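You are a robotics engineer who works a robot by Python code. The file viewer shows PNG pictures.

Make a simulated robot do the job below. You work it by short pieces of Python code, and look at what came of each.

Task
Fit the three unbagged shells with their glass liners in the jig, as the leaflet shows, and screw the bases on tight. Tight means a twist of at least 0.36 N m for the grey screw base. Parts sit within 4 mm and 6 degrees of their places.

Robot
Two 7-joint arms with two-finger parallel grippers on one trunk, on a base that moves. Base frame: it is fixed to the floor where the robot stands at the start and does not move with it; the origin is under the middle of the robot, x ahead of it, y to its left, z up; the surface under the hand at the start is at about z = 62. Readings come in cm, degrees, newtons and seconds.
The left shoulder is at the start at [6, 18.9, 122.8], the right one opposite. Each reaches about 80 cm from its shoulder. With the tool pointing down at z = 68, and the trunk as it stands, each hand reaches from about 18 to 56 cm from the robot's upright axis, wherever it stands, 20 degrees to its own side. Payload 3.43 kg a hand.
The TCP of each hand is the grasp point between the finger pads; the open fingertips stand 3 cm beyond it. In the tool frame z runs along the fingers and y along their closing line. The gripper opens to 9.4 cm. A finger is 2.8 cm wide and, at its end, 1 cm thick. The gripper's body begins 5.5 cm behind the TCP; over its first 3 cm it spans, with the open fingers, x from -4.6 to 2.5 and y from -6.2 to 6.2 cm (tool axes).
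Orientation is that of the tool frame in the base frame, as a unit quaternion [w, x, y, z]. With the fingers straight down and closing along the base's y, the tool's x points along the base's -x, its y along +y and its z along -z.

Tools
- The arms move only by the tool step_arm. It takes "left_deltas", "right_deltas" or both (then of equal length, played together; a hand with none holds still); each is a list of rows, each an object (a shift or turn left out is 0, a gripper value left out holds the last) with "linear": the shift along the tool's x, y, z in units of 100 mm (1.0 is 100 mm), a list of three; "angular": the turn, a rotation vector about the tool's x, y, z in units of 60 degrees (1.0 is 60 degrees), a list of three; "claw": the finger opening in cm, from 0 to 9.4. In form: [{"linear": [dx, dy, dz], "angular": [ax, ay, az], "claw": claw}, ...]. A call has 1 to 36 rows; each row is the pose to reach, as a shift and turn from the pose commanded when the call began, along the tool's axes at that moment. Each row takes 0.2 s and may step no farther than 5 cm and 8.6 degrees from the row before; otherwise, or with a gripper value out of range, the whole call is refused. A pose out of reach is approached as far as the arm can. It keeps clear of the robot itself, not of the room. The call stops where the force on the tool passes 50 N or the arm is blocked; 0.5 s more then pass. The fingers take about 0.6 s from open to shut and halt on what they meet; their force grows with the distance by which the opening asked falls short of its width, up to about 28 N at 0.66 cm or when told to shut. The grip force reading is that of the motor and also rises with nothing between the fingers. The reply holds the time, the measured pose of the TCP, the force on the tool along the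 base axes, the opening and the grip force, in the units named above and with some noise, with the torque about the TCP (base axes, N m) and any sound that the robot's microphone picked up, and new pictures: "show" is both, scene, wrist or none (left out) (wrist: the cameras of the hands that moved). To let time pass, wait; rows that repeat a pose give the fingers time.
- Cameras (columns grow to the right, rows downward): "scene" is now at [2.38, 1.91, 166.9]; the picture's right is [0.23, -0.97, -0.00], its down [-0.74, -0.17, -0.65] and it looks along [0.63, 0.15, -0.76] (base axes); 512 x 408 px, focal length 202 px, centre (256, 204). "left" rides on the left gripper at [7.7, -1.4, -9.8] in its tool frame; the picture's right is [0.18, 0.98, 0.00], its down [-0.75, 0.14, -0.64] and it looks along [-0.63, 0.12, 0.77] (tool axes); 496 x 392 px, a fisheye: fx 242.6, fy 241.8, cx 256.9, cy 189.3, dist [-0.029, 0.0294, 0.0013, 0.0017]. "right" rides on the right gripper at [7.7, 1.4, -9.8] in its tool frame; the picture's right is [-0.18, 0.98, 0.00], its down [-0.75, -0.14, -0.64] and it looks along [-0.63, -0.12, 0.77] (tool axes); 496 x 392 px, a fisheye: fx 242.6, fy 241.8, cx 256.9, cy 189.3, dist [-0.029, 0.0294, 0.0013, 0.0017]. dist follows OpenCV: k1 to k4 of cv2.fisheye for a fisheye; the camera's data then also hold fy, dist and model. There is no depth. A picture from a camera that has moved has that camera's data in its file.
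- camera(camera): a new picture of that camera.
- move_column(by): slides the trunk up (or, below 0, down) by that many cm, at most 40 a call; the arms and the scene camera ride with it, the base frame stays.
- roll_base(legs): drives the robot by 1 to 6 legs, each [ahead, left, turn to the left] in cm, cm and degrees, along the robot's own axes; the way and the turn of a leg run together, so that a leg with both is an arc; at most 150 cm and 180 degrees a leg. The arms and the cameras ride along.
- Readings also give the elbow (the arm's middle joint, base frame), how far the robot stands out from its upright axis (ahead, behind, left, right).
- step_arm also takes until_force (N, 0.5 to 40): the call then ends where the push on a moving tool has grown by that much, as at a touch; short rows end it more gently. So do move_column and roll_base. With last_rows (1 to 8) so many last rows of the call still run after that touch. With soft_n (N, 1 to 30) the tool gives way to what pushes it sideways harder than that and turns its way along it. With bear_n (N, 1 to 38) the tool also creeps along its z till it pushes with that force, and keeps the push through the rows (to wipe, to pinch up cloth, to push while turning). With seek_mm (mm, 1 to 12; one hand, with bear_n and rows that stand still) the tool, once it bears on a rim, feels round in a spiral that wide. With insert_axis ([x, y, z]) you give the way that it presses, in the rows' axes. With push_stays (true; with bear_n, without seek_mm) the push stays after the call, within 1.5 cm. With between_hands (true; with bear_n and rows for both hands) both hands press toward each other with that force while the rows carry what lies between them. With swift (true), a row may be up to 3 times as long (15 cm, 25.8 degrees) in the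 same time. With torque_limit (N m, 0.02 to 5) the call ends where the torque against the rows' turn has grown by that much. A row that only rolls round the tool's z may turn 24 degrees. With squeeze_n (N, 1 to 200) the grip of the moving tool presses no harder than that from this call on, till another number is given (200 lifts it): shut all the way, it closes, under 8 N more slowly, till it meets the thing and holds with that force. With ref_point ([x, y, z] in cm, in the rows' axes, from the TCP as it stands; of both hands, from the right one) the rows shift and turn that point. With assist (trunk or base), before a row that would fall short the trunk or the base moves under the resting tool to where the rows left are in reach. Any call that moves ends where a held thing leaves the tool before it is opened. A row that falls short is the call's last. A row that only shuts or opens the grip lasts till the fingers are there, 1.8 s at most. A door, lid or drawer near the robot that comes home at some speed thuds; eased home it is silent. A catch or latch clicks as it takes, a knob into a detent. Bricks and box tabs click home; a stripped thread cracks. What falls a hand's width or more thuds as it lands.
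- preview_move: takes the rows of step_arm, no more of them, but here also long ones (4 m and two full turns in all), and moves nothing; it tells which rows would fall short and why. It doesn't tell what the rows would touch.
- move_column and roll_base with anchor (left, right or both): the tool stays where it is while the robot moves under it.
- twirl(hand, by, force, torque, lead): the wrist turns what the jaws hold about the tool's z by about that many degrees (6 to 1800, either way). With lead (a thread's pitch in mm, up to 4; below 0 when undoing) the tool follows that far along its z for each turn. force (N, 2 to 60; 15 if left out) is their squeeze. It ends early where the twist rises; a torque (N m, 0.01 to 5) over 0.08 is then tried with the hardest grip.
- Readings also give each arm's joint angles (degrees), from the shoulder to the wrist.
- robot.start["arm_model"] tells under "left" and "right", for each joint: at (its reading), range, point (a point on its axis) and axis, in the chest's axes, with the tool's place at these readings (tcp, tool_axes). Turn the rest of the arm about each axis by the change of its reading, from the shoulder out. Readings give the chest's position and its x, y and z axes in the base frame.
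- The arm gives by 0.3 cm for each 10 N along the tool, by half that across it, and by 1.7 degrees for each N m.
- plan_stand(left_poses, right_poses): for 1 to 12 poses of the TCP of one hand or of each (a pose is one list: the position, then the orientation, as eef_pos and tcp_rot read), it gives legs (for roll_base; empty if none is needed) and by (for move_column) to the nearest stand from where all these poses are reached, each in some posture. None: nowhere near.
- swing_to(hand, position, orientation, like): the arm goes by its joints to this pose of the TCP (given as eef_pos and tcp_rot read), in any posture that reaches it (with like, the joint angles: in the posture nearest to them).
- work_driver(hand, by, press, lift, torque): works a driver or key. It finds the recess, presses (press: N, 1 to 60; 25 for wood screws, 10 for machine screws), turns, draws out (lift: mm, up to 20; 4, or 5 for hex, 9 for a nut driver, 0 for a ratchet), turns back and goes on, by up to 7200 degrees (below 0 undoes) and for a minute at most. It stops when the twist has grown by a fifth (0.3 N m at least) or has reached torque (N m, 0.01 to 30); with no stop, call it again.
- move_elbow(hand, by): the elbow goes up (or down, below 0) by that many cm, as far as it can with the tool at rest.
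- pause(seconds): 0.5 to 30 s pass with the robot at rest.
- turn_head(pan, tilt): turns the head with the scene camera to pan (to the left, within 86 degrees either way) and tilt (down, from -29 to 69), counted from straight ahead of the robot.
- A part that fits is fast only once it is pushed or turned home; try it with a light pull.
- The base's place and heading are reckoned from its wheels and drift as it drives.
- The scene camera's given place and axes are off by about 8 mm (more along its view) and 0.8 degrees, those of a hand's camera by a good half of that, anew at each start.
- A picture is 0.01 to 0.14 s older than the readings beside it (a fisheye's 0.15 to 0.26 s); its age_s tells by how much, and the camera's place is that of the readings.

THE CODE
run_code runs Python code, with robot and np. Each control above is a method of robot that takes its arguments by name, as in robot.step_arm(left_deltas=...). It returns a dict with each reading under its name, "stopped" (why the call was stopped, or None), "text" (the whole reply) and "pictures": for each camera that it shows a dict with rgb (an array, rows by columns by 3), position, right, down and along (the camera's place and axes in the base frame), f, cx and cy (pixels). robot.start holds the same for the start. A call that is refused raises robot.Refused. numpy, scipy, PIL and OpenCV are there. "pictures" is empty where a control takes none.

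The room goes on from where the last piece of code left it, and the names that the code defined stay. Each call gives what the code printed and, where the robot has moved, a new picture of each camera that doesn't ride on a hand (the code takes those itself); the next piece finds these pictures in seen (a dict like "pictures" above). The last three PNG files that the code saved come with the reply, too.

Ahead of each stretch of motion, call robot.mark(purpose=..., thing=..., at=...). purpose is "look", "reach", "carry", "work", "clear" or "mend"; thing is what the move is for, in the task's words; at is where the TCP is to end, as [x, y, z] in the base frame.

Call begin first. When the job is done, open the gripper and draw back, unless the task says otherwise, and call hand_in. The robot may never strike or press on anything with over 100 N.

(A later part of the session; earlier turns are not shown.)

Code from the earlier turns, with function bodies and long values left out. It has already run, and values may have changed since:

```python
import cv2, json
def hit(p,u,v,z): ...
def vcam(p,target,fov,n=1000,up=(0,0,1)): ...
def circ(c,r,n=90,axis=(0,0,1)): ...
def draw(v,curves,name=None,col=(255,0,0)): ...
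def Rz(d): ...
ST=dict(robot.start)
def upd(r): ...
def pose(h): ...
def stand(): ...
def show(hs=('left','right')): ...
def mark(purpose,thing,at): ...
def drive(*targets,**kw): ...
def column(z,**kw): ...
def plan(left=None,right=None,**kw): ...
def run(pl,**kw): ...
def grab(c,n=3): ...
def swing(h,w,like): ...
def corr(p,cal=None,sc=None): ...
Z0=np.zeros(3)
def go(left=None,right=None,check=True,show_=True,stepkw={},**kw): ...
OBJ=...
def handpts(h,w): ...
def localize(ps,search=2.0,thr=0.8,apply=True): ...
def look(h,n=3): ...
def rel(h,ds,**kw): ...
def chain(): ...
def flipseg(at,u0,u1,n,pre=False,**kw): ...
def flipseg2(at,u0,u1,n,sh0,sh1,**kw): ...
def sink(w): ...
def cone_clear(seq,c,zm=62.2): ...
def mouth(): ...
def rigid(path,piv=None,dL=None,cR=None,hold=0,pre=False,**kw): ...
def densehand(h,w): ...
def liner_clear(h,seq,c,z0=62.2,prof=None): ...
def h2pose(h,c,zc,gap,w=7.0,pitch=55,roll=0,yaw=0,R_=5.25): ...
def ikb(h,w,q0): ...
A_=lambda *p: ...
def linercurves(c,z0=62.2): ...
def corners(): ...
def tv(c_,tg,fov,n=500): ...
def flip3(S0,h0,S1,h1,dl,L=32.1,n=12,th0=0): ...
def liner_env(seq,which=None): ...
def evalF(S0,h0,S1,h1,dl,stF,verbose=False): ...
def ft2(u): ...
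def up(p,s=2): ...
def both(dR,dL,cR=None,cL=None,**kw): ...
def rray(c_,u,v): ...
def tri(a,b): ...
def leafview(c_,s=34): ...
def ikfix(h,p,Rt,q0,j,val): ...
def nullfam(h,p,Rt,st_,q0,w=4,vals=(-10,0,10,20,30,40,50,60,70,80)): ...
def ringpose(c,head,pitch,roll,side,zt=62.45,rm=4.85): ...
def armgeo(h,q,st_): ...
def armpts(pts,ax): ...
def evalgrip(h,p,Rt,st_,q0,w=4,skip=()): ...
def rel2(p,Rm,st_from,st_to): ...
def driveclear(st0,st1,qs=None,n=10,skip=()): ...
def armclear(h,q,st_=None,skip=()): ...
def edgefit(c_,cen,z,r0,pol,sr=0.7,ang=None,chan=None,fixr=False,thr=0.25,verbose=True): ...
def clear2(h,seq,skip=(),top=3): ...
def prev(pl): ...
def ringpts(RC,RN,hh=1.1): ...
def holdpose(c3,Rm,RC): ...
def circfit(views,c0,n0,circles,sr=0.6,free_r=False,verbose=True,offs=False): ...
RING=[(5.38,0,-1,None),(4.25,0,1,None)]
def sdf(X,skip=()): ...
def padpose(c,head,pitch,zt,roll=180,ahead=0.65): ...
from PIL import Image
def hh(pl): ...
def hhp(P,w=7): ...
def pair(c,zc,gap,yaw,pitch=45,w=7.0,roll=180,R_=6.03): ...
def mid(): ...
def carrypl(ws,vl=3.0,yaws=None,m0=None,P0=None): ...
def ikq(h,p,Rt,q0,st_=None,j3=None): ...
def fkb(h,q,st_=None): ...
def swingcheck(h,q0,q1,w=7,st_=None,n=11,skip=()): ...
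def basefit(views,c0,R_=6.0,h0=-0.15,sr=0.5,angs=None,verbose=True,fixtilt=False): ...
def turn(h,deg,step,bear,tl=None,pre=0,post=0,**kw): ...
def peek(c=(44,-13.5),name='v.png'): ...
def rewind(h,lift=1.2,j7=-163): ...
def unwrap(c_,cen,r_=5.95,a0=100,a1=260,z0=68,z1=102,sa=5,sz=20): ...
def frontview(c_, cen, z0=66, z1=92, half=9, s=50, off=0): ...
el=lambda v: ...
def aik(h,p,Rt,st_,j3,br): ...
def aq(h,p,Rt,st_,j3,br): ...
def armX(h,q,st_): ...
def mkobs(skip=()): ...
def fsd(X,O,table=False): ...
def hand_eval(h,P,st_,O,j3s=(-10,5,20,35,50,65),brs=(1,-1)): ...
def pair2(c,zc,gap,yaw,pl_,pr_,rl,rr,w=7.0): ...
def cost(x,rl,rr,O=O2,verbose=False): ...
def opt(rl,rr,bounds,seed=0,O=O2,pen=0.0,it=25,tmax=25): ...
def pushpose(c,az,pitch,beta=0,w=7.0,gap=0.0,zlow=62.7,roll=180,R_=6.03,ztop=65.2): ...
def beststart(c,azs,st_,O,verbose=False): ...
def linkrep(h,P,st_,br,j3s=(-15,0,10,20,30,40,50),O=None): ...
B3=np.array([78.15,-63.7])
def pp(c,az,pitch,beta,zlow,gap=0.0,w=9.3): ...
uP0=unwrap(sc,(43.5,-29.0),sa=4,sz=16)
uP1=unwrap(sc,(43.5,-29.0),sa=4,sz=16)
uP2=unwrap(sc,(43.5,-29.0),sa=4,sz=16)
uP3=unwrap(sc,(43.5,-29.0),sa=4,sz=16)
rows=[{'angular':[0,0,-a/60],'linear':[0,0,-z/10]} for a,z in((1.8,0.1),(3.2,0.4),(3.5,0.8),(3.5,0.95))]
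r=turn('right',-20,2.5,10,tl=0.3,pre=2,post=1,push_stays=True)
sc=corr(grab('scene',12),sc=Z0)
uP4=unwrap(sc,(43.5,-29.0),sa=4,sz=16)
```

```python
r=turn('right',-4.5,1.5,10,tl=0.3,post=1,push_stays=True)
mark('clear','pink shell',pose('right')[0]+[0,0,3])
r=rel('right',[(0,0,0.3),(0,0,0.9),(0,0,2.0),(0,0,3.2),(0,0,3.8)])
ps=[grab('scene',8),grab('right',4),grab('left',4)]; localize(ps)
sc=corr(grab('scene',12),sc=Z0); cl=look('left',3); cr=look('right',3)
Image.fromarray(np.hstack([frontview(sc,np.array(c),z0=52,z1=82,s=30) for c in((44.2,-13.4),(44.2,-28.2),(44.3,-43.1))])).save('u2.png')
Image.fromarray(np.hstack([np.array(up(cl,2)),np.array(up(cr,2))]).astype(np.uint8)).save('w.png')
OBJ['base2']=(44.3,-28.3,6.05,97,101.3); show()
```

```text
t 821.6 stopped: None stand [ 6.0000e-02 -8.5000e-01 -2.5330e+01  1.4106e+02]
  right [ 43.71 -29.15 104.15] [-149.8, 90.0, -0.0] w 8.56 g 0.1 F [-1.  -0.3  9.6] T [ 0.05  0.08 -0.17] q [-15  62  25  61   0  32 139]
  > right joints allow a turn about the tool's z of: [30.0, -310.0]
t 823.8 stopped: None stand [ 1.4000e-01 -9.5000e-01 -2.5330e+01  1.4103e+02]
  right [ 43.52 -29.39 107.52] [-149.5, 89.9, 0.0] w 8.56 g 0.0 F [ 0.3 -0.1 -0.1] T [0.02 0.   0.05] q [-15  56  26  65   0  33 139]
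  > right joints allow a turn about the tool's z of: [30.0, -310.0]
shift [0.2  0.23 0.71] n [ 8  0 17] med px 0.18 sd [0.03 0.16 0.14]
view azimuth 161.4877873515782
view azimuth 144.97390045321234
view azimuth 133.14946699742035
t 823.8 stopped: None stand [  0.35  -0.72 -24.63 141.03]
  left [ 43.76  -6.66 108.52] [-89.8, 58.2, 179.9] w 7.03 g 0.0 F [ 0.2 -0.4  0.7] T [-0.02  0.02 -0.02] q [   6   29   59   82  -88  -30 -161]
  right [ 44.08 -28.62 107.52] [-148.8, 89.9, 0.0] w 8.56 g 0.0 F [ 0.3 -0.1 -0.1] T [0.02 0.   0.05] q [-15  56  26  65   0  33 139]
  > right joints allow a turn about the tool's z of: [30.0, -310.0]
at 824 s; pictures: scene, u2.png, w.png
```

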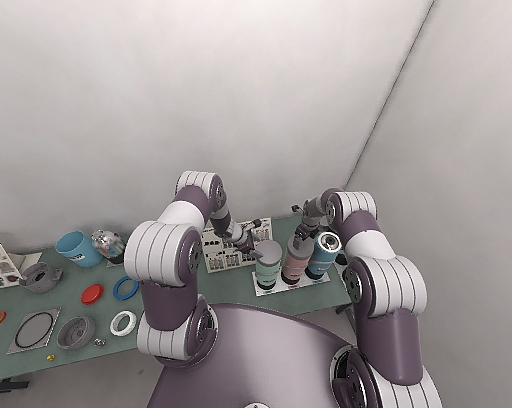

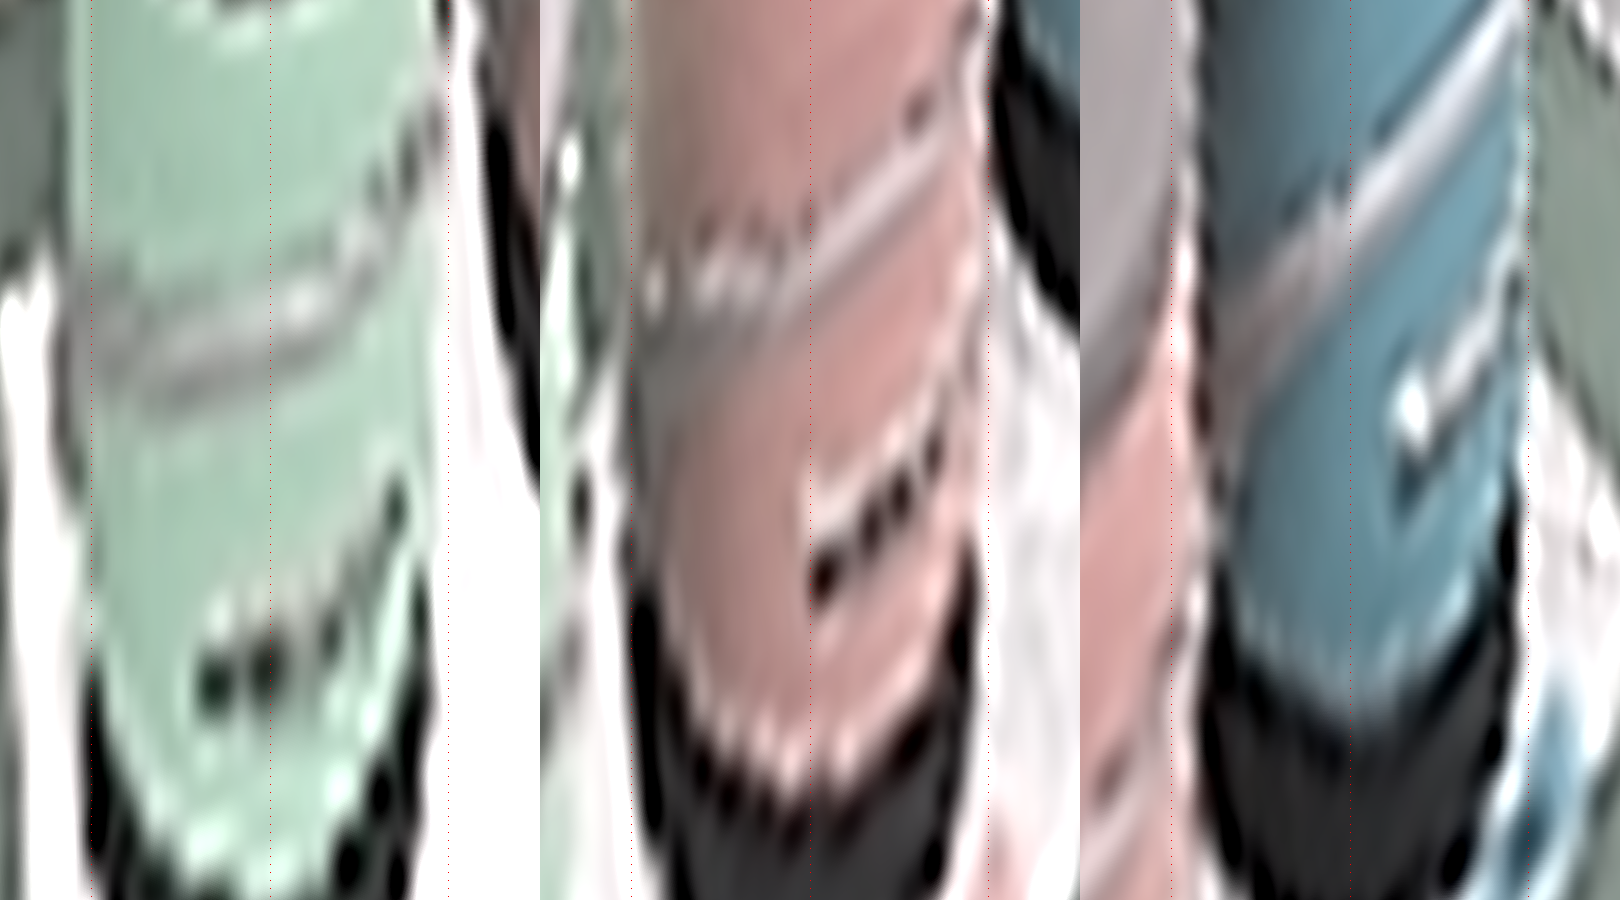

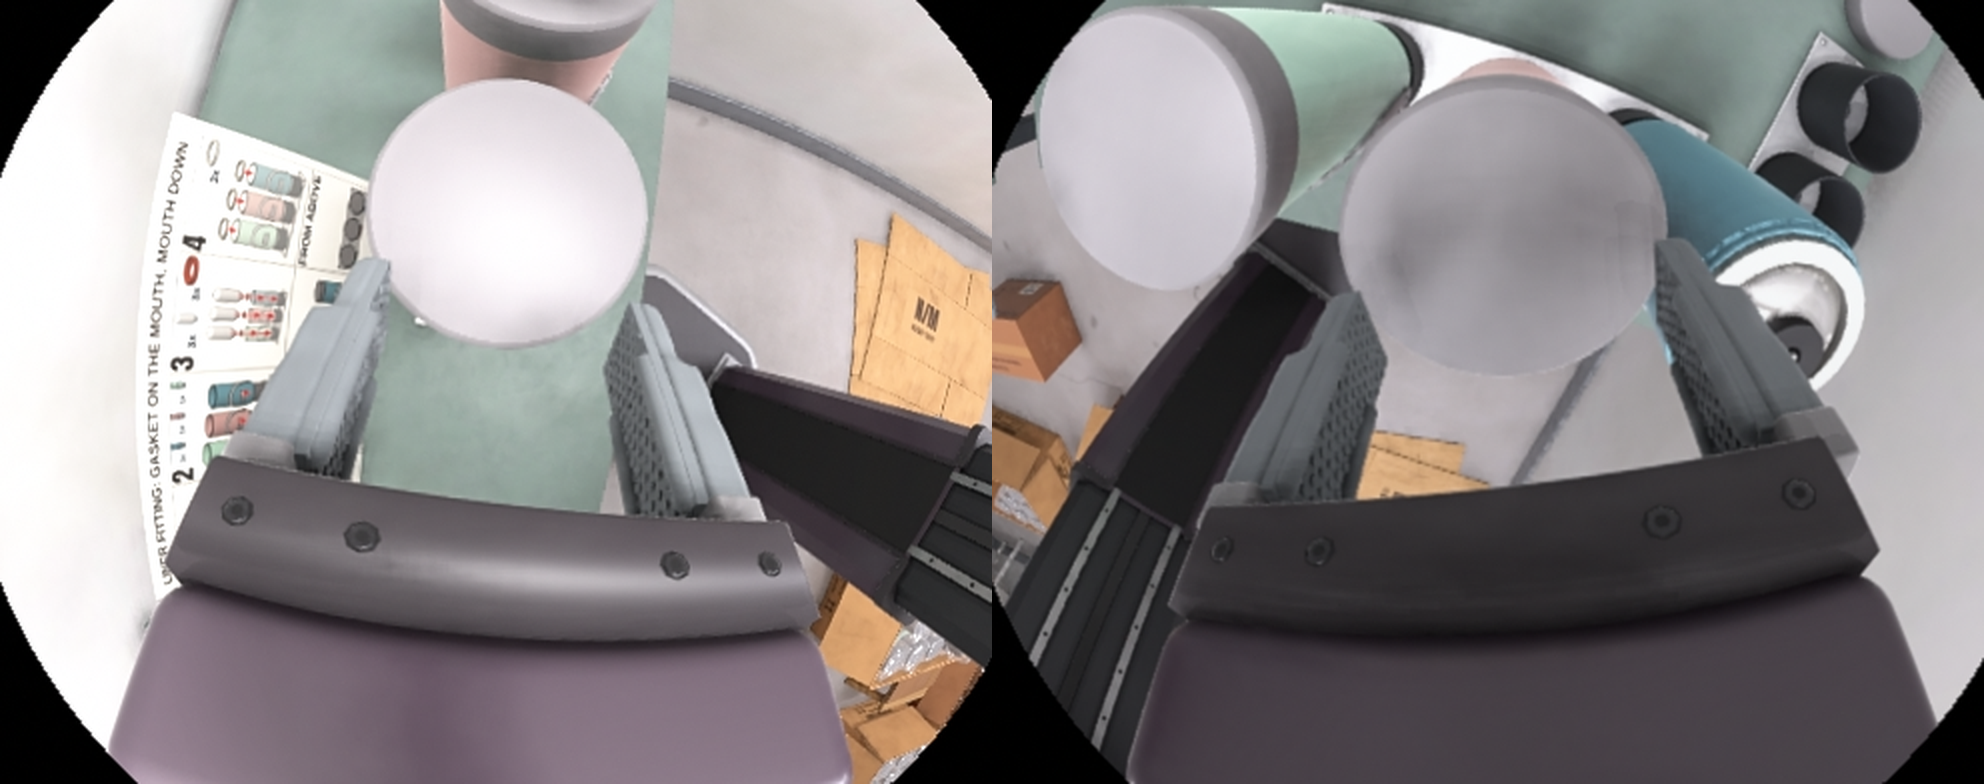

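```python
st0=stand(); st1=(18.4,-40.3,3.5,st0[3]); driveclear(st0,st1)
mark('reach','grey screw base',rel2(*pose('right'),st0,st1)[0])
r=drive(st1[:3]); show()
ps=[grab('scene',6),grab('right',4),grab('left',4)]
localize(ps); show()
cl=look('left',3); cr=look('right',3); sc=corr(grab('scene',8),sc=Z0)
Image.fromarray(np.hstack([np.array(up(cl,2)),np.array(up(cr,2))]).astype(np.uint8)).save('w.png')
for c_ in(cl,cr,sc): edgefit(c_,B3,65.3,6.0,-1,sr=1.2,chan=[1,-1,0.3])
for c_ in(cl,cr): circfit([c_],np.array([44.3,-43.1,99.0]),np.array([0,0,1.]),RING)
```

```text
left drive [(4.1, 'hand', 'base1')] [(20.7, 'arm', 'base1')]
right drive [(3.4, 'hand', 'base2')] [(13.1, 'arm', 'wallB')]
t 827.0 stopped: None stand [ 18.69 -39.88   2.8  141.03]
  left [ 59.87 -25.15 108.39] [-62.1, 58.3, -179.9] w 7.03 g 0.1 F [ 0.2 -0.2 -0.5] T [-0.   -0.03 -0.01] q [   6   28   59   82  -88  -30 -161]
  right [ 70.32 -44.21 107.55] [-121.3, 89.9, 0.0] w 8.56 g 0.1 F [ 0.5 -0.1  0.6] T [-0.01  0.03  0.  ] q [-14  56  26  65   0  33 139]
shift [-0.18  0.06 -0.06] n [9 1 5] med px 0.36 sd [0.06 0.23 0.22]
t 827.0 stopped: None stand [ 18.47 -39.85   2.74 141.03]
  left [ 59.67 -25.15 108.39] [-62.1, 58.3, -179.9] w 7.03 g 0.1 F [ 0.2 -0.2 -0.5] T [-0.   -0.03 -0.01] q [   6   28   59   82  -88  -30 -161]
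  right [ 70.1  -44.22 107.55] [-121.3, 89.9, 0.0] w 8.56 g 0.1 F [ 0.5 -0.1  0.6] T [-0.01  0.03  0.  ] q [-14  56  26  65   0  33 139]
c [ 78.06 -64.03] r 6.01 inl 38 / 90
c [ 77.98 -63.51] r 6.01 inl 57 / 90
c [ 77.67 -63.66] r 6.01 inl 50 / 90
centre [ 44.2  -43.04  99.03] tilt s,t deg [-0.2  0.2] offs [] inl 142 / 144
centre [ 45.49 -42.92  99.61] tilt s,t deg [-0.8 -0.3] offs [] inl 63 / 65
at 827 s; pictures: scene, w.png
```

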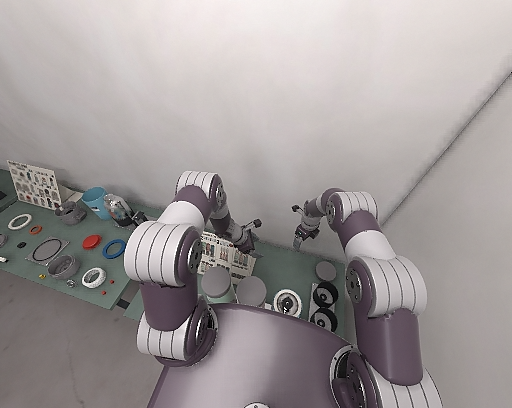

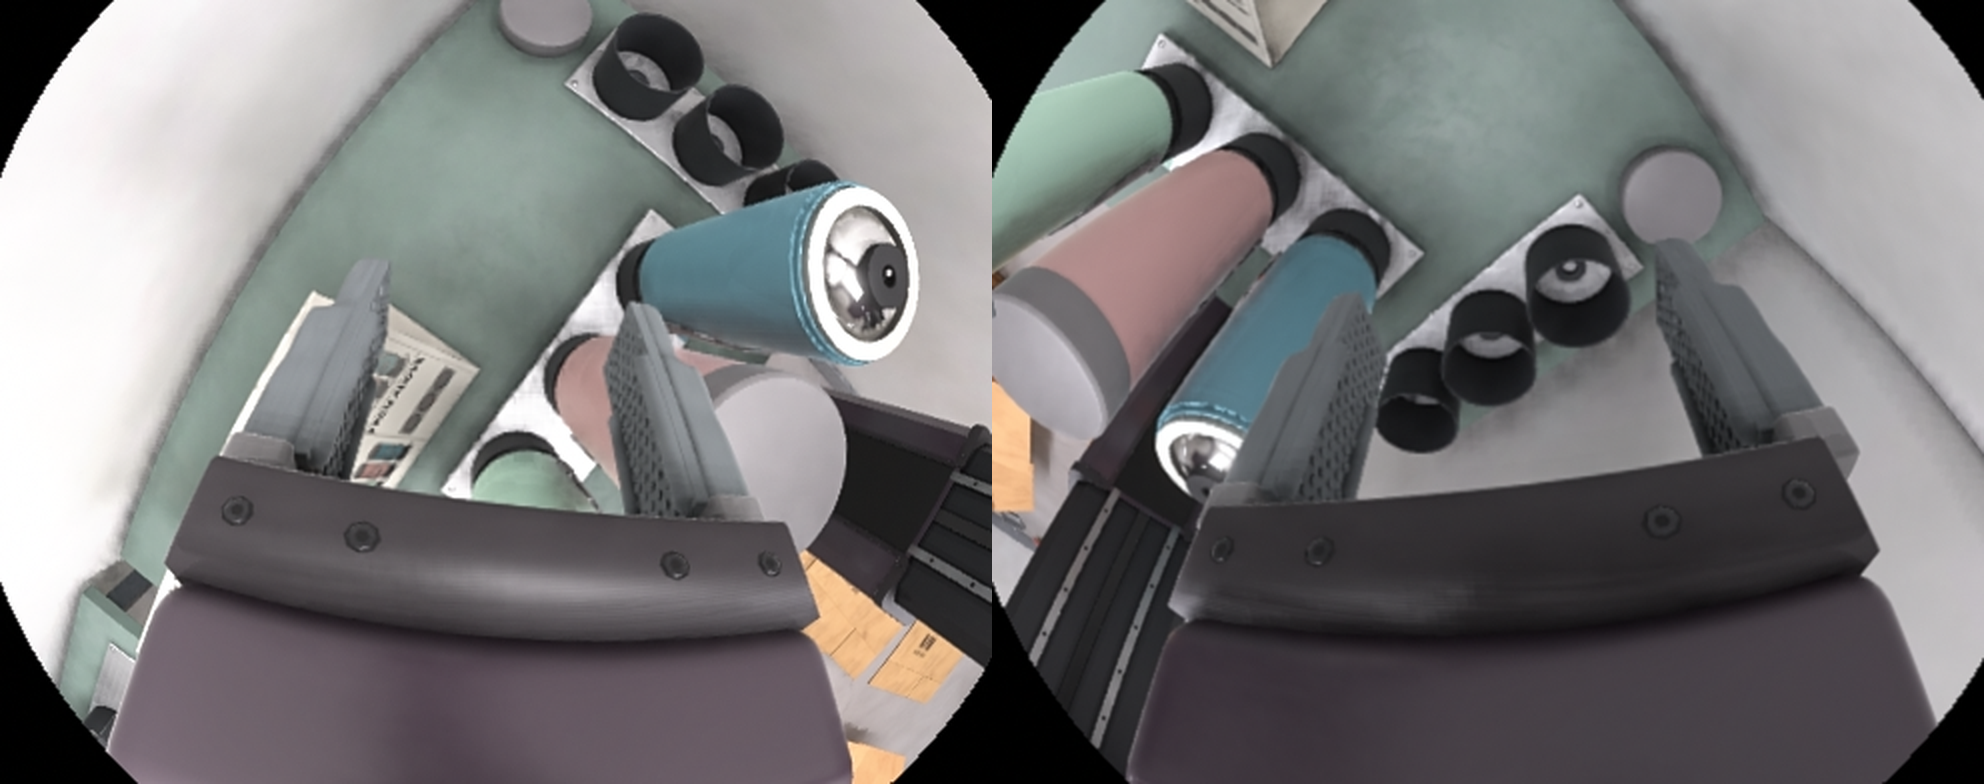

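```python
def bearing(c_,u,v):
    P0=np.array(c_['position']); z=P0[2]-10; X=hit(c_,u,v,z); d=(X-P0)[:2]; return P0[:2],d/np.linalg.norm(d)
def snap(c_,u,v,n=6):
    g=cv2.GaussianBlur(np.asarray(c_['rgb'],np.float32).mean(2),(0,0),0.8); col=g[int(v)-n:int(v)+n+1,int(u)]; return v-n+int(np.argmin(col-np.linspace(col[0],col[-1],len(col))))
L=[]
for c_,pts_ in((cr,[(410,126),(440,154),(470,190)]),(sc,[(400,205),(430,170)])):
    for u,v in pts_:
        v2=snap(c_,u,v); P0,d=bearing(c_,u,v2); L.append((P0,d)); print(u,v2,P0.round(1),np.degrees(np.arctan2(d[1],d[0])).round(1), 't at s=87.5/89:',[round(P0[1]+d[1]/d[0]*(s_-P0[0]),1) for s_ in(87.5,89)])
B3=np.array([78.05,-63.6]); OBJ['base3']=(*B3,6.05,62.2,65.4)
st0=stand(); SD=(st0[0],st0[1],st0[2],101.5); DZ=st0[3]-101.5
for pitch in(112,118,124):
    p,Rm,zt=pushpose(B3,92,pitch,0,w=9.3,gap=0.6,roll=0,zlow=62.75); X=handpts('right',9.3)@Rm.T+p
    q,ov=aq('right',p,Rm,SD,12,1); XA,r_=armX('right',q,SD)
    print(pitch,p.round(1),'min t',X[:,1].min().round(1),sorted((round(float(d.min()),1),k) for k,d in sdf(X,('table',)).items())[:4],q.round().astype(int),round(-ov,1),round((fsd(XA,mkobs(('base3',)))-r_).min(),1))
```

```text
410 130 [ 75.1 -38.8] -71.0 t at s=87.5/89: [np.float64(-74.9), np.float64(-79.3)]
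440 148 [ 75.1 -38.8] -68.5 t at s=87.5/89: [np.float64(-70.2), np.float64(-74.0)]
470 194 [ 75.1 -38.8] -70.8 t at s=87.5/89: [np.float64(-74.5), np.float64(-78.9)]
400 204 [ 21.1 -37.4] -31.5 t at s=87.5/89: [np.float64(-78.1), np.float64(-79.1)]
430 168 [ 21.1 -37.4] -31.4 t at s=87.5/89: [np.float64(-78.0), np.float64(-78.9)]
112 [ 78.2 -69.2  66. ] min t -75.3 [(0.3, 'base3'), (2.7, 'rack3'), (2.9, 'wallB'), (3.2, 'wallR')] [  6  77  12  47 -31  47 -73] 3.4 5.2
118 [ 78.2 -69.1  66. ] min t -74.1 [(0.3, 'base3'), (2.7, 'rack3'), (2.9, 'wallB'), (4.4, 'wallR')] [  4  78  12  46 -38  49 -66] 3.2 5.3
124 [ 78.2 -69.1  66. ] min t -72.8 [(0.3, 'base3'), (2.7, 'rack3'), (2.9, 'wallB'), (5.7, 'wallR')] [  2  80  12  44 -45  53 -60] 2.9 5.0
at 827 s; pictures: none, as the robot has not moved
```

```python
pS,RS,zt=pushpose(B3,92,116,0,w=7.0,gap=0.7,roll=0,zlow=62.75); print(pS,(handpts('right',7)@RS.T+pS)[:,1].min())
pm=(pS+[-2,2.5,DZ+4],RS); qm,ov=aq('right',*pm,st0,12,1); print(qm.round(),ov)
swingcheck('right',np.array(ST['right_joint angles'],float),qm,8.6,n=9)
PK=np.array([70.4,-43.4]); PW=pair2(PK,63.8+3+DZ,1.2,29,71,78,180,0)['left']
pl=plan(left=[PW],vl=4); clear2('left',pl['left'])
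```

```text
[ 78.28394837 -70.2994049   66.03818319] -75.66617372153567
[  3.  67.  12.  61. -38.  45. -64.] -6.327943814703033
0.0 [ 70.2 -44.5 107.7] [-122.   90.   -0.] (9.2, 'wallB') (13.0, 'wallB')
0.1 [ 71.3 -47.1 107.7] [-94.  87.   0.] (9.7, 'wallB') (12.0, 'wallB')
0.2 [ 72.2 -49.8 107.8] [-86.  84. -19.] (7.6, 'wallB') (11.1, 'wallB')
0.4 [ 73.1 -52.6 107.9] [-87.  81. -46.] (6.7, 'wallB') (10.3, 'wallB')
0.5 [ 73.9 -55.5 108.1] [-87.  78. -73.] (7.5, 'wallB') (9.5, 'wallB')
0.6 [ 74.6 -58.5 108.4] [ -87.   75. -100.] (6.9, 'wallB') (8.8, 'wallB')
0.8 [ 75.3 -61.5 108.7] [ -88.   71. -127.] (4.6, 'wallB') (8.2, 'wallB')
0.9 [ 75.8 -64.6 109.1] [ -88.   68. -153.] (4.0, 'wallB') (7.7, 'wallB')
1.0 [ 76.2 -67.8 109.6] [-88.  64. 180.] (4.9, 'wallB') (7.3, 'wallB')
left clear [(7.0, 'hand', 'base2', 0), (8.5, 'hand', 'pink', 0), (10.6, 'hand', 'domeP', 0)] arm [(20.1, 'arm', 'wallB', 6)] ikerr 0.0 margin 14 q [ -16   48   28   83 -118  -16 -107]
at 827 s; pictures: none, as the robot has not moved
```

```python
mark('reach','grey screw base',pS)
r=swing('right',pm,qm); show()
st0=stand(); DZ=st0[3]-101.5; hovR=(pS+[0,0,DZ+4],RS,7.0); PW=pair2(PK,63.8+3+DZ,1.2,29,71,78,180,0)['left']
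r=go(left=[PW],right=[hovR],vl=3)
st0=stand()
for d_ in np.linspace(0,DZ,5):
    st_=(st0[0],st0[1],st0[2],st0[3]-d_)
    print(round(d_),[(min((round(float(d.min()),1),k) for k,d in sdf(handpts(h,w)@pose(h)[1].T+pose(h)[0]-[0,0,d_]).items()),armclear(h,np.array(ST[h+'_joint angles']),st_)) for h,w in(('left',7),('right',7))])
cl=look('left',3); cr=look('right',3)
Image.fromarray(np.hstack([np.array(up(cl,2)),np.array(up(cr,2))]).astype(np.uint8)).save('w.png')
for c_ in(cl,cr): edgefit(c_,B3,65.3,6.0,-1,sr=1.2,chan=[1,-1,0.3])
```

```text
t 831.0 stopped: None stand [ 18.46 -39.88   2.75 141.03]
  left [ 59.66 -25.17 108.4 ] [-62.1, 58.3, -179.9] w 7.03 g 0.1 F [ 0.8 -0.4 -0.1] T [ 0.01  0.05 -0.02] q [   6   28   59   82  -88  -30 -161]
  right [ 76.36 -67.83 109.44] [-87.6, 64.1, -179.7] w 8.56 g 0.1 F [-0.6  0.6  0.8] T [-0.03  0.01 -0.02] q [  3  67  12  61 -38  45 -64]
t 833.9 stopped: None stand [ 18.33 -39.88   2.75 140.99]
  left [ 66.49 -35.9  108.92] [-60.7, 71.1, -179.5] w 7.03 g 0.0 F [ 0.7 -0.1 -0.2] T [0.   0.03 0.01] q [ -16   51   21   89 -114  -15 -111]
  right [ 78.23 -70.36 109.71] [-88.5, 63.7, 179.3] w 7.0 g 0.1 F [ 0.7 -0.2  0.6] T [ 0.01 -0.03  0.02] q [  6  72   8  54 -36  49 -70]
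  > left joints allow a turn about the tool's z of: [100.0, -290.0] / right joints allow a turn about the tool's z of: [240.0, -100.0]
0 [((14.3, 'base2'), [(20.2, 'wallB'), (20.6, 'base1')]), ((2.8, 'wallR'), [(5.3, 'wallB'), (13.1, 'wallR')])]
10 [((8.8, 'base2'), [(13.6, 'base1'), (13.6, 'base2')]), ((2.8, 'wallR'), [(5.3, 'wallB'), (13.1, 'wallR')])]
20 [((6.9, 'leafback'), [(9.8, 'base1'), (9.9, 'base2')]), ((2.8, 'wallR'), [(5.3, 'wallB'), (12.6, 'blue')])]
30 [((4.1, 'leafback'), [(7.1, 'base2'), (7.9, 'pink')]), ((2.8, 'wallR'), [(5.3, 'wallB'), (12.0, 'blueH')])]
40 [((3.9, 'table'), [(3.9, 'base2'), (4.3, 'leafback')]), ((2.2, 'base3'), [(5.3, 'wallB'), (6.3, 'rack1')])]
Traceback (most recent call last):
  File "code370", line 10, in <module>
    cl=look('left',3); cr=look('right',3)
  File "code83", line 15, in look
    def look(h,n=3): return tied(grab(h,n))
                                 ~~~~^^^^^
  File "code18", line 3, in grab
    p=snap(c,n); q=tob(p); q['raw']={k_:v for k_,v in p.items() if k_!='rgb'}; q['cam']=c; q['stand']=stand()
TypeError: snap() missing 1 required positional argument: 'v'
at 834 s; pictures: scene
```

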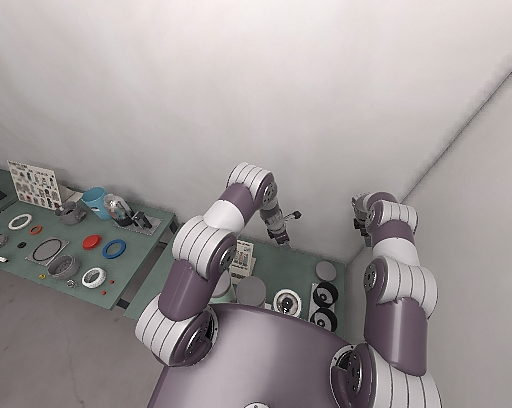

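```python
import linecache,ast
for k in list(linecache.cache):
    if k.startswith('code'):
        src=''.join(linecache.getlines(k))
        if 'def snap(' in src and 'linecache' not in src:
            for nd in ast.parse(src).body:
                if isinstance(nd,ast.FunctionDef) and nd.name=='snap': print(k); print(ast.get_source_segment(src,nd))
```

```text
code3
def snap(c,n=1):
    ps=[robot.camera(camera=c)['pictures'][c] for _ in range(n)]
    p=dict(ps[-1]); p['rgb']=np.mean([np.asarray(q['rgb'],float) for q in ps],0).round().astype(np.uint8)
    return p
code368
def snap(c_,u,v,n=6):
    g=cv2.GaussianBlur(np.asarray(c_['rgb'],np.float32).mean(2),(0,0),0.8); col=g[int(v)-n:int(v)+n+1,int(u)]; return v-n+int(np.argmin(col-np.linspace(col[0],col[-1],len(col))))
at 834 s; pictures: none, as the robot has not moved
```

```python
def snap(c,n=1):
    ps=[robot.camera(camera=c)['pictures'][c] for _ in range(n)]
    p=dict(ps[-1]); p['rgb']=np.mean([np.asarray(q['rgb'],float) for q in ps],0).round().astype(np.uint8)
    return p
cr=look('right',3); cl=look('left',3)
b,_=edgefit(cl,B3,65.3,6.0,-1,sr=1.2,chan=[1,-1,0.3]); assert np.linalg.norm(b-B3)<0.9
r=column(101.6); show()
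cl=look('left',3); cr=look('right',3)
Image.fromarray(np.hstack([np.array(up(cl,2)),np.array(up(cr,2))]).astype(np.uint8)).save('w.png')
edgefit(cr,B3,65.25,6.0,-1,sr=0.9,chan=[1,-1,0.3]); basefit([cr],[B3[0],B3[1],65.4],fixtilt=True)
```

```text
c [ 78.11 -63.9 ] r 6.07 inl 42 / 90
t 839.6 stopped: None stand [ 18.3  -39.78   2.75 101.8 ]
  left [ 66.35 -35.86  69.5 ] [-60.7, 71.1, -179.5] w 7.03 g 0.1 F [-0.4  0.1 -0.5] T [0.02 0.02 0.  ] q [ -16   50   22   88 -114  -15 -111]
  right [ 78.23 -70.41  70.54] [-88.5, 63.7, 179.4] w 7.0 g 0.0 F [0.7 0.2 0.4] T [-0.01 -0.02 -0.01] q [  6  72   9  54 -36  49 -70]
c [ 77.78 -64.69] r 5.77 inl 28 / 90
base centre [ 78.03 -63.98  66.44] tilt [0. 0.] inl 28 / 73
at 840 s; pictures: scene, w.png
```

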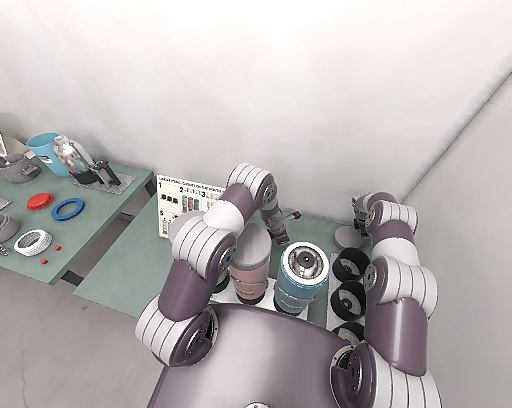

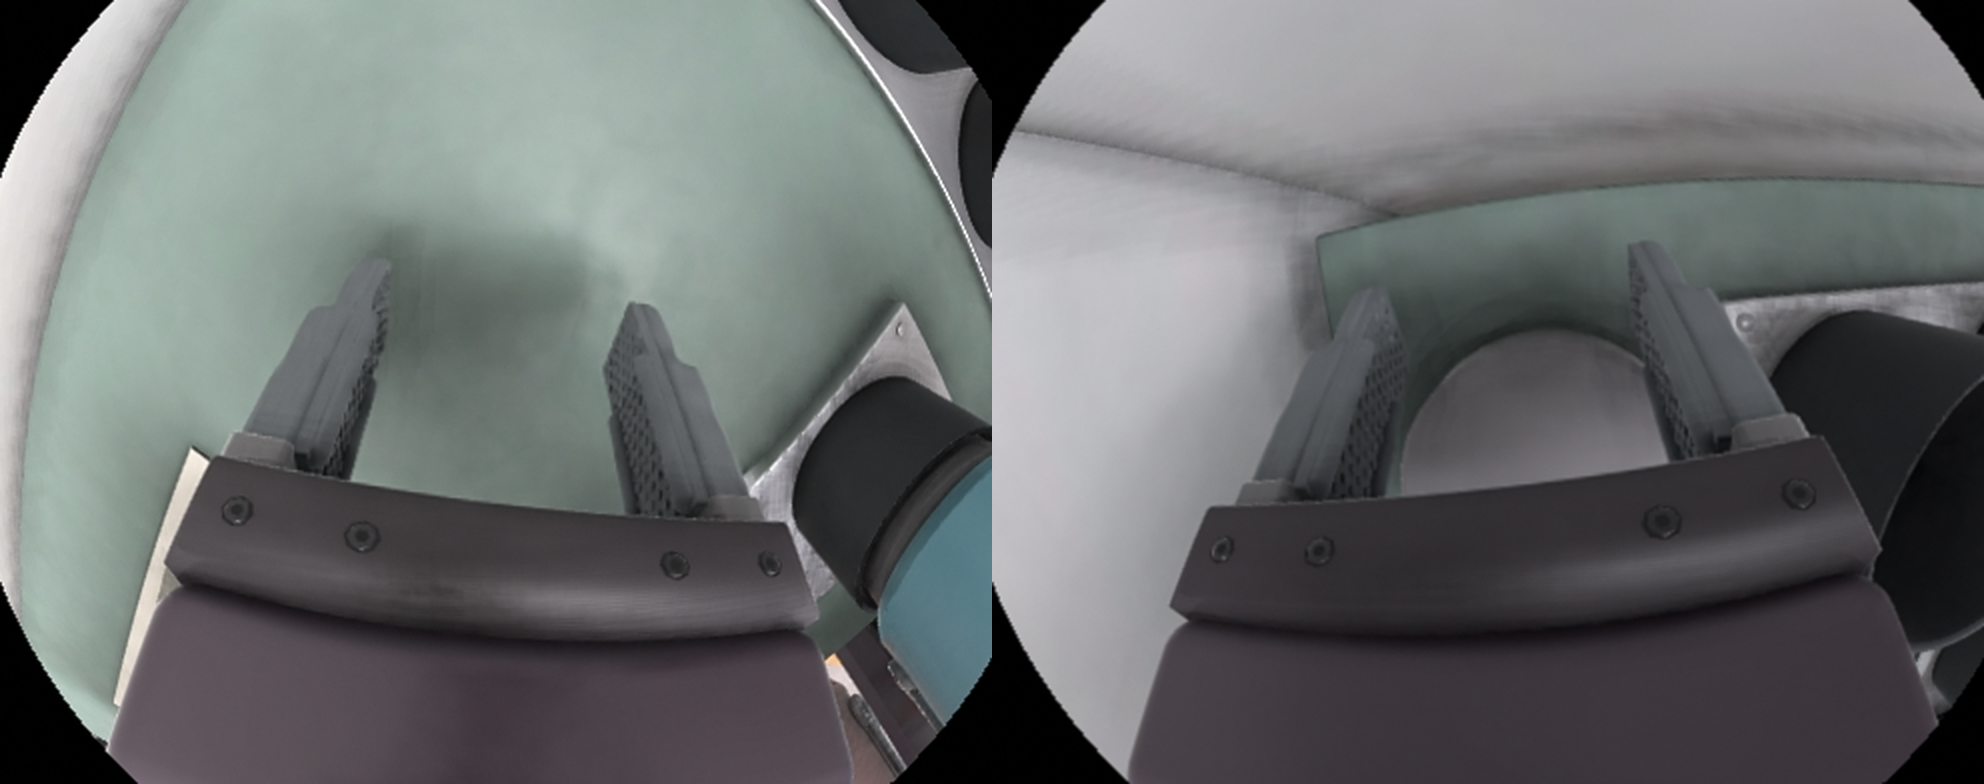

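```python
b,_=edgefit(cr,(78.0,-63.9),65.25,6.0,-1,sr=0.8,ang=np.arange(240,350,3),fixr=True)
v=vcam(cr,np.array([78,-68,64.]),70,n=900,up=(0,-1,0)); draw(v,[circ(np.r_[b,65.25],6.0)],name='v.png')
```

```text
c [ 77.61 -64.47] r 6.0 inl 29 / 37
at 840 s; pictures: v.png
```

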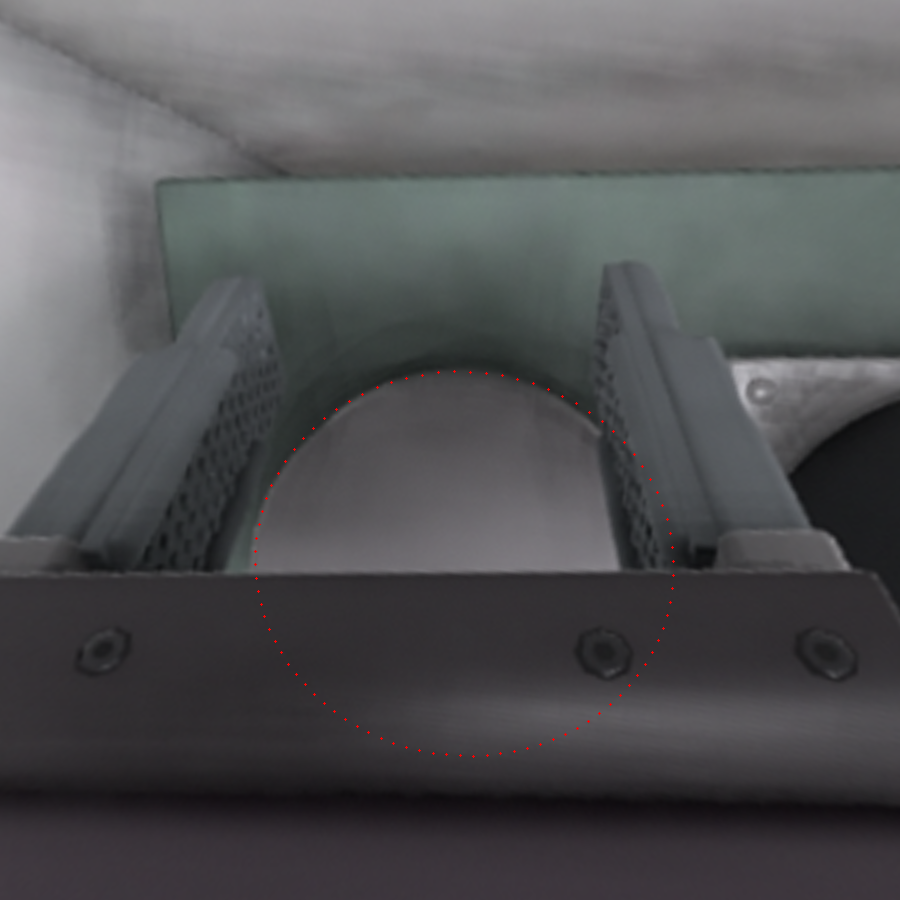

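```python
B3=np.array([77.7,-64.4]); OBJ['base3']=(*B3,6.05,62.2,65.4)
pS,RS,zt=pushpose(B3,92,116,0,w=7.0,gap=0.5,roll=0,zlow=62.8)
mark('reach','grey screw base',pS)
r=go(right=[(pS,RS)],vl=1.2,win=2,stepkw=dict(until_force=4)); assert r['stopped'] is None
E=np.array([70.6,-43.6]); uu=Rz(29)@np.array([0,1.,0])
Rw=[pp((77.8,-62.8),92,113,0,62.8,w=7),pp((77.8,-58),95,100,0,62.9,w=7),pp((76.4,-52.5),113,88,0,63.1,w=7),pp(E-3*uu[:2],119,79,0,63.25,w=7),pp(E,119,78,0,63.25,w=7)]
PL0=pose('left'); PLe=pair2(E,63.9,1.2,29,71,78,180,0)['left']
Lw=[(PL0[0]+(PLe[0]-PL0[0])*a,PLe[1]) for a in(0.05,0.3,0.6,0.9,1)]
pl=plan(left=Lw,right=Rw,vl=[0.9,1.3,1.3,1.3,0.9],va=3.5); print(len(pl['right'])); prev(pl); hh(pl)
for h in pl: clear2(h,pl[h],skip=('table','base3'))
mark('work','grey screw base',Rw[-1][0])
r=run(pl); show()
cl=look('left',3); cr=look('right',3)
Image.fromarray(np.hstack([np.array(up(cl,2)),np.array(up(cr,2))]).astype(np.uint8)).save('w.png')
edgefit(cl,E,65.35,6.0,-1,sr=0.9,chan=[1,-1,0.3]); print(corners())
```

```text
t 842.0 stopped: None stand [ 18.32 -39.89   2.75 101.99]
  right [ 77.96 -70.81  65.84] [-88.7, 64.4, 179.4] w 7.0 g 0.0 F [-0.2  0.2  0. ] T [ 0.01 -0.   -0.02] q [  7  80   8  49 -36  47 -70]
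  > right joints allow a turn about the tool's z of: [250.0, -100.0]
25
25 every row is in reach
hand-hand 6.1 at 24 end 6.1
left clear [(3.5, 'arm', 'base2', 21), (3.8, 'hand', 'leafback', 2), (3.9, 'hand', 'leaflet', 3)] arm [(3.5, 'arm', 'base2', 21)] ikerr 0.0 margin 48 q [ -16   56   24   82 -110  -15 -115]
right clear [(1.8, 'hand', 'wallB', 12), (2.4, 'hand', 'rack3', 0), (2.4, 'hand', 'wallR', 0)] arm [(4.3, 'arm', 'wallB', 13)] ikerr 0.0 margin 7 q [  -3   74    9   59   16   45 -125]
t 847.6 stopped: None stand [ 18.31 -39.85   2.75 101.99]
  left [ 66.61 -36.45  66.36] [-60.7, 71.1, -179.5] w 7.03 g 0.1 F [-0.2 -0.8 -1. ] T [-0.02 -0.02  0.  ] q [ -17   55   25   82 -111  -15 -114]
  right [ 73.89 -49.37  66.41] [115.9, 78.6, -2.9] w 7.0 g 0.0 F [-0.5 -0.  -0.2] T [-0.02  0.01  0.01] q [  -3   71   11   59   16   44 -125]
  > left joints allow a turn about the tool's z of: [100.0, -300.0] / right joints allow a turn about the tool's z of: [290.0, -40.0]
c [ 70.63 -43.53] r 6.04 inl 59 / 90
{'right': array([ 72.99712906, -47.67935849,  63.73598738]), 'left': array([ 67.70351817, -38.41443901,  63.95929288])}
at 848 s; pictures: scene, w.png
```

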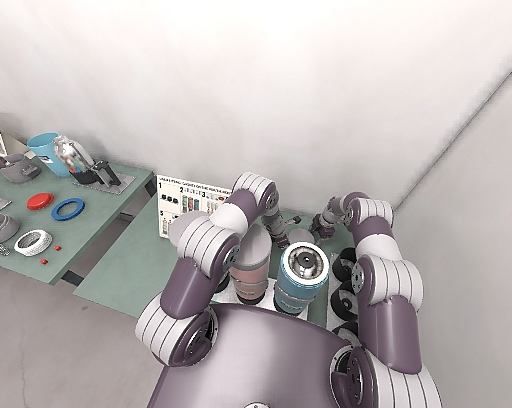

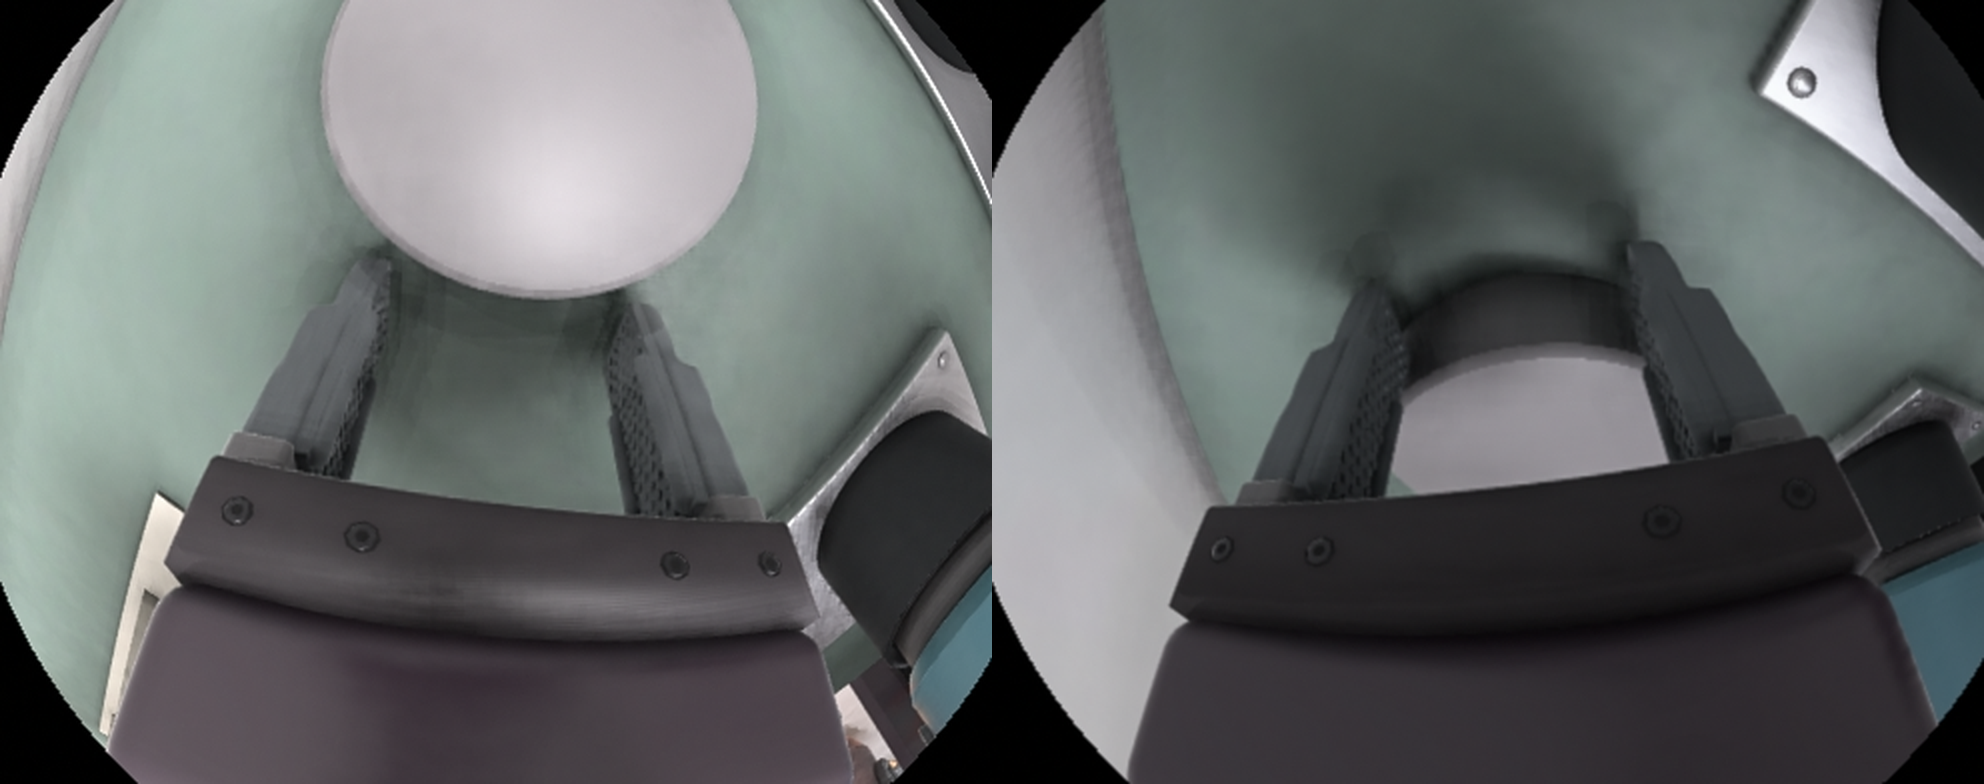

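```python
mark('reach','grey screw base',pose('left')[0]-0.5*uu)
r=both([(0,0,0)]*7,[(0,0,0)]*7,bear_n=18,between_hands=True); c_0=corners(); print(c_0,mid())
assert np.hypot(*ST['left_wrist_force'][:2])>13
mark('carry','grey screw base',[44.3,-50,106.6])
r=column(min(stand()[3]+39.9,141.6)); show(); print(corners(),mid())
cl=look('left',4); cr=look('right',4)
Image.fromarray(np.hstack([np.array(up(cl,2)),np.array(up(cr,2))]).astype(np.uint8)).save('w.png')
m=mid(); basefit([cl],[m[0],m[1],m[2]+1.5],fixtilt=True)
circfit([cl],np.array([44.3,-43.1,99.0]),np.array([0,0,1.]),RING)
```

```text
t 849.2 stopped: None stand [ 18.3  -39.85   2.75 101.99]
  left [ 66.75 -36.87  66.31] [-59.6, 71.9, 180.0] w 7.08 g 1.5 F [-6.8 17.4  0.3] T [0.39 0.16 0.49] q [ -18   57   21   83 -114  -14 -109]
  right [ 73.53 -48.79  66.7 ] [117.5, 79.3, -1.3] w 7.04 g 1.3 F [  6.7 -16.3  -0.4] T [-0.47 -0.25 -0.15] q [  -4   70   12   60   15   42 -123]
  > left joints allow a turn about the tool's z of: [100.0, -290.0] / right joints allow a turn about the tool's z of: [290.0, -50.0]
{'right': array([ 72.63366173, -47.13249382,  64.001147  ]), 'left': array([ 67.8699674 , -38.78007171,  63.87888812])} [ 70.25181456 -42.95628277  63.94001756]
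t 854.8 stopped: None stand [ 18.33 -39.81   2.75 140.95]
  left [ 66.75 -36.95 105.63] [-59.9, 72.0, -180.0] w 7.16 g 2.2 F [-6.7 17.7 -0.4] T [0.45 0.15 0.43] q [ -18   58   18   85 -113  -14 -110]
  right [ 73.64 -48.85 106.05] [117.5, 79.3, -1.3] w 7.04 g 2.4 F [  6.5 -17.    0. ] T [-0.52 -0.14 -0.06] q [  -4   70   11   61   15   42 -123]
{'right': array([ 72.7494607 , -47.19486849, 103.351147  ]), 'left': array([ 67.85765196, -38.86823317, 103.19471786])} [ 70.30355633 -43.03155083 103.27293243]
base centre [ 70.34 -43.18 105.05] tilt [0. 0.] inl 51 / 54
centre [ 44.24 -43.11  98.98] tilt s,t deg [0.2 0.2] offs [] inl 123 / 133
at 855 s; pictures: scene, w.png
```

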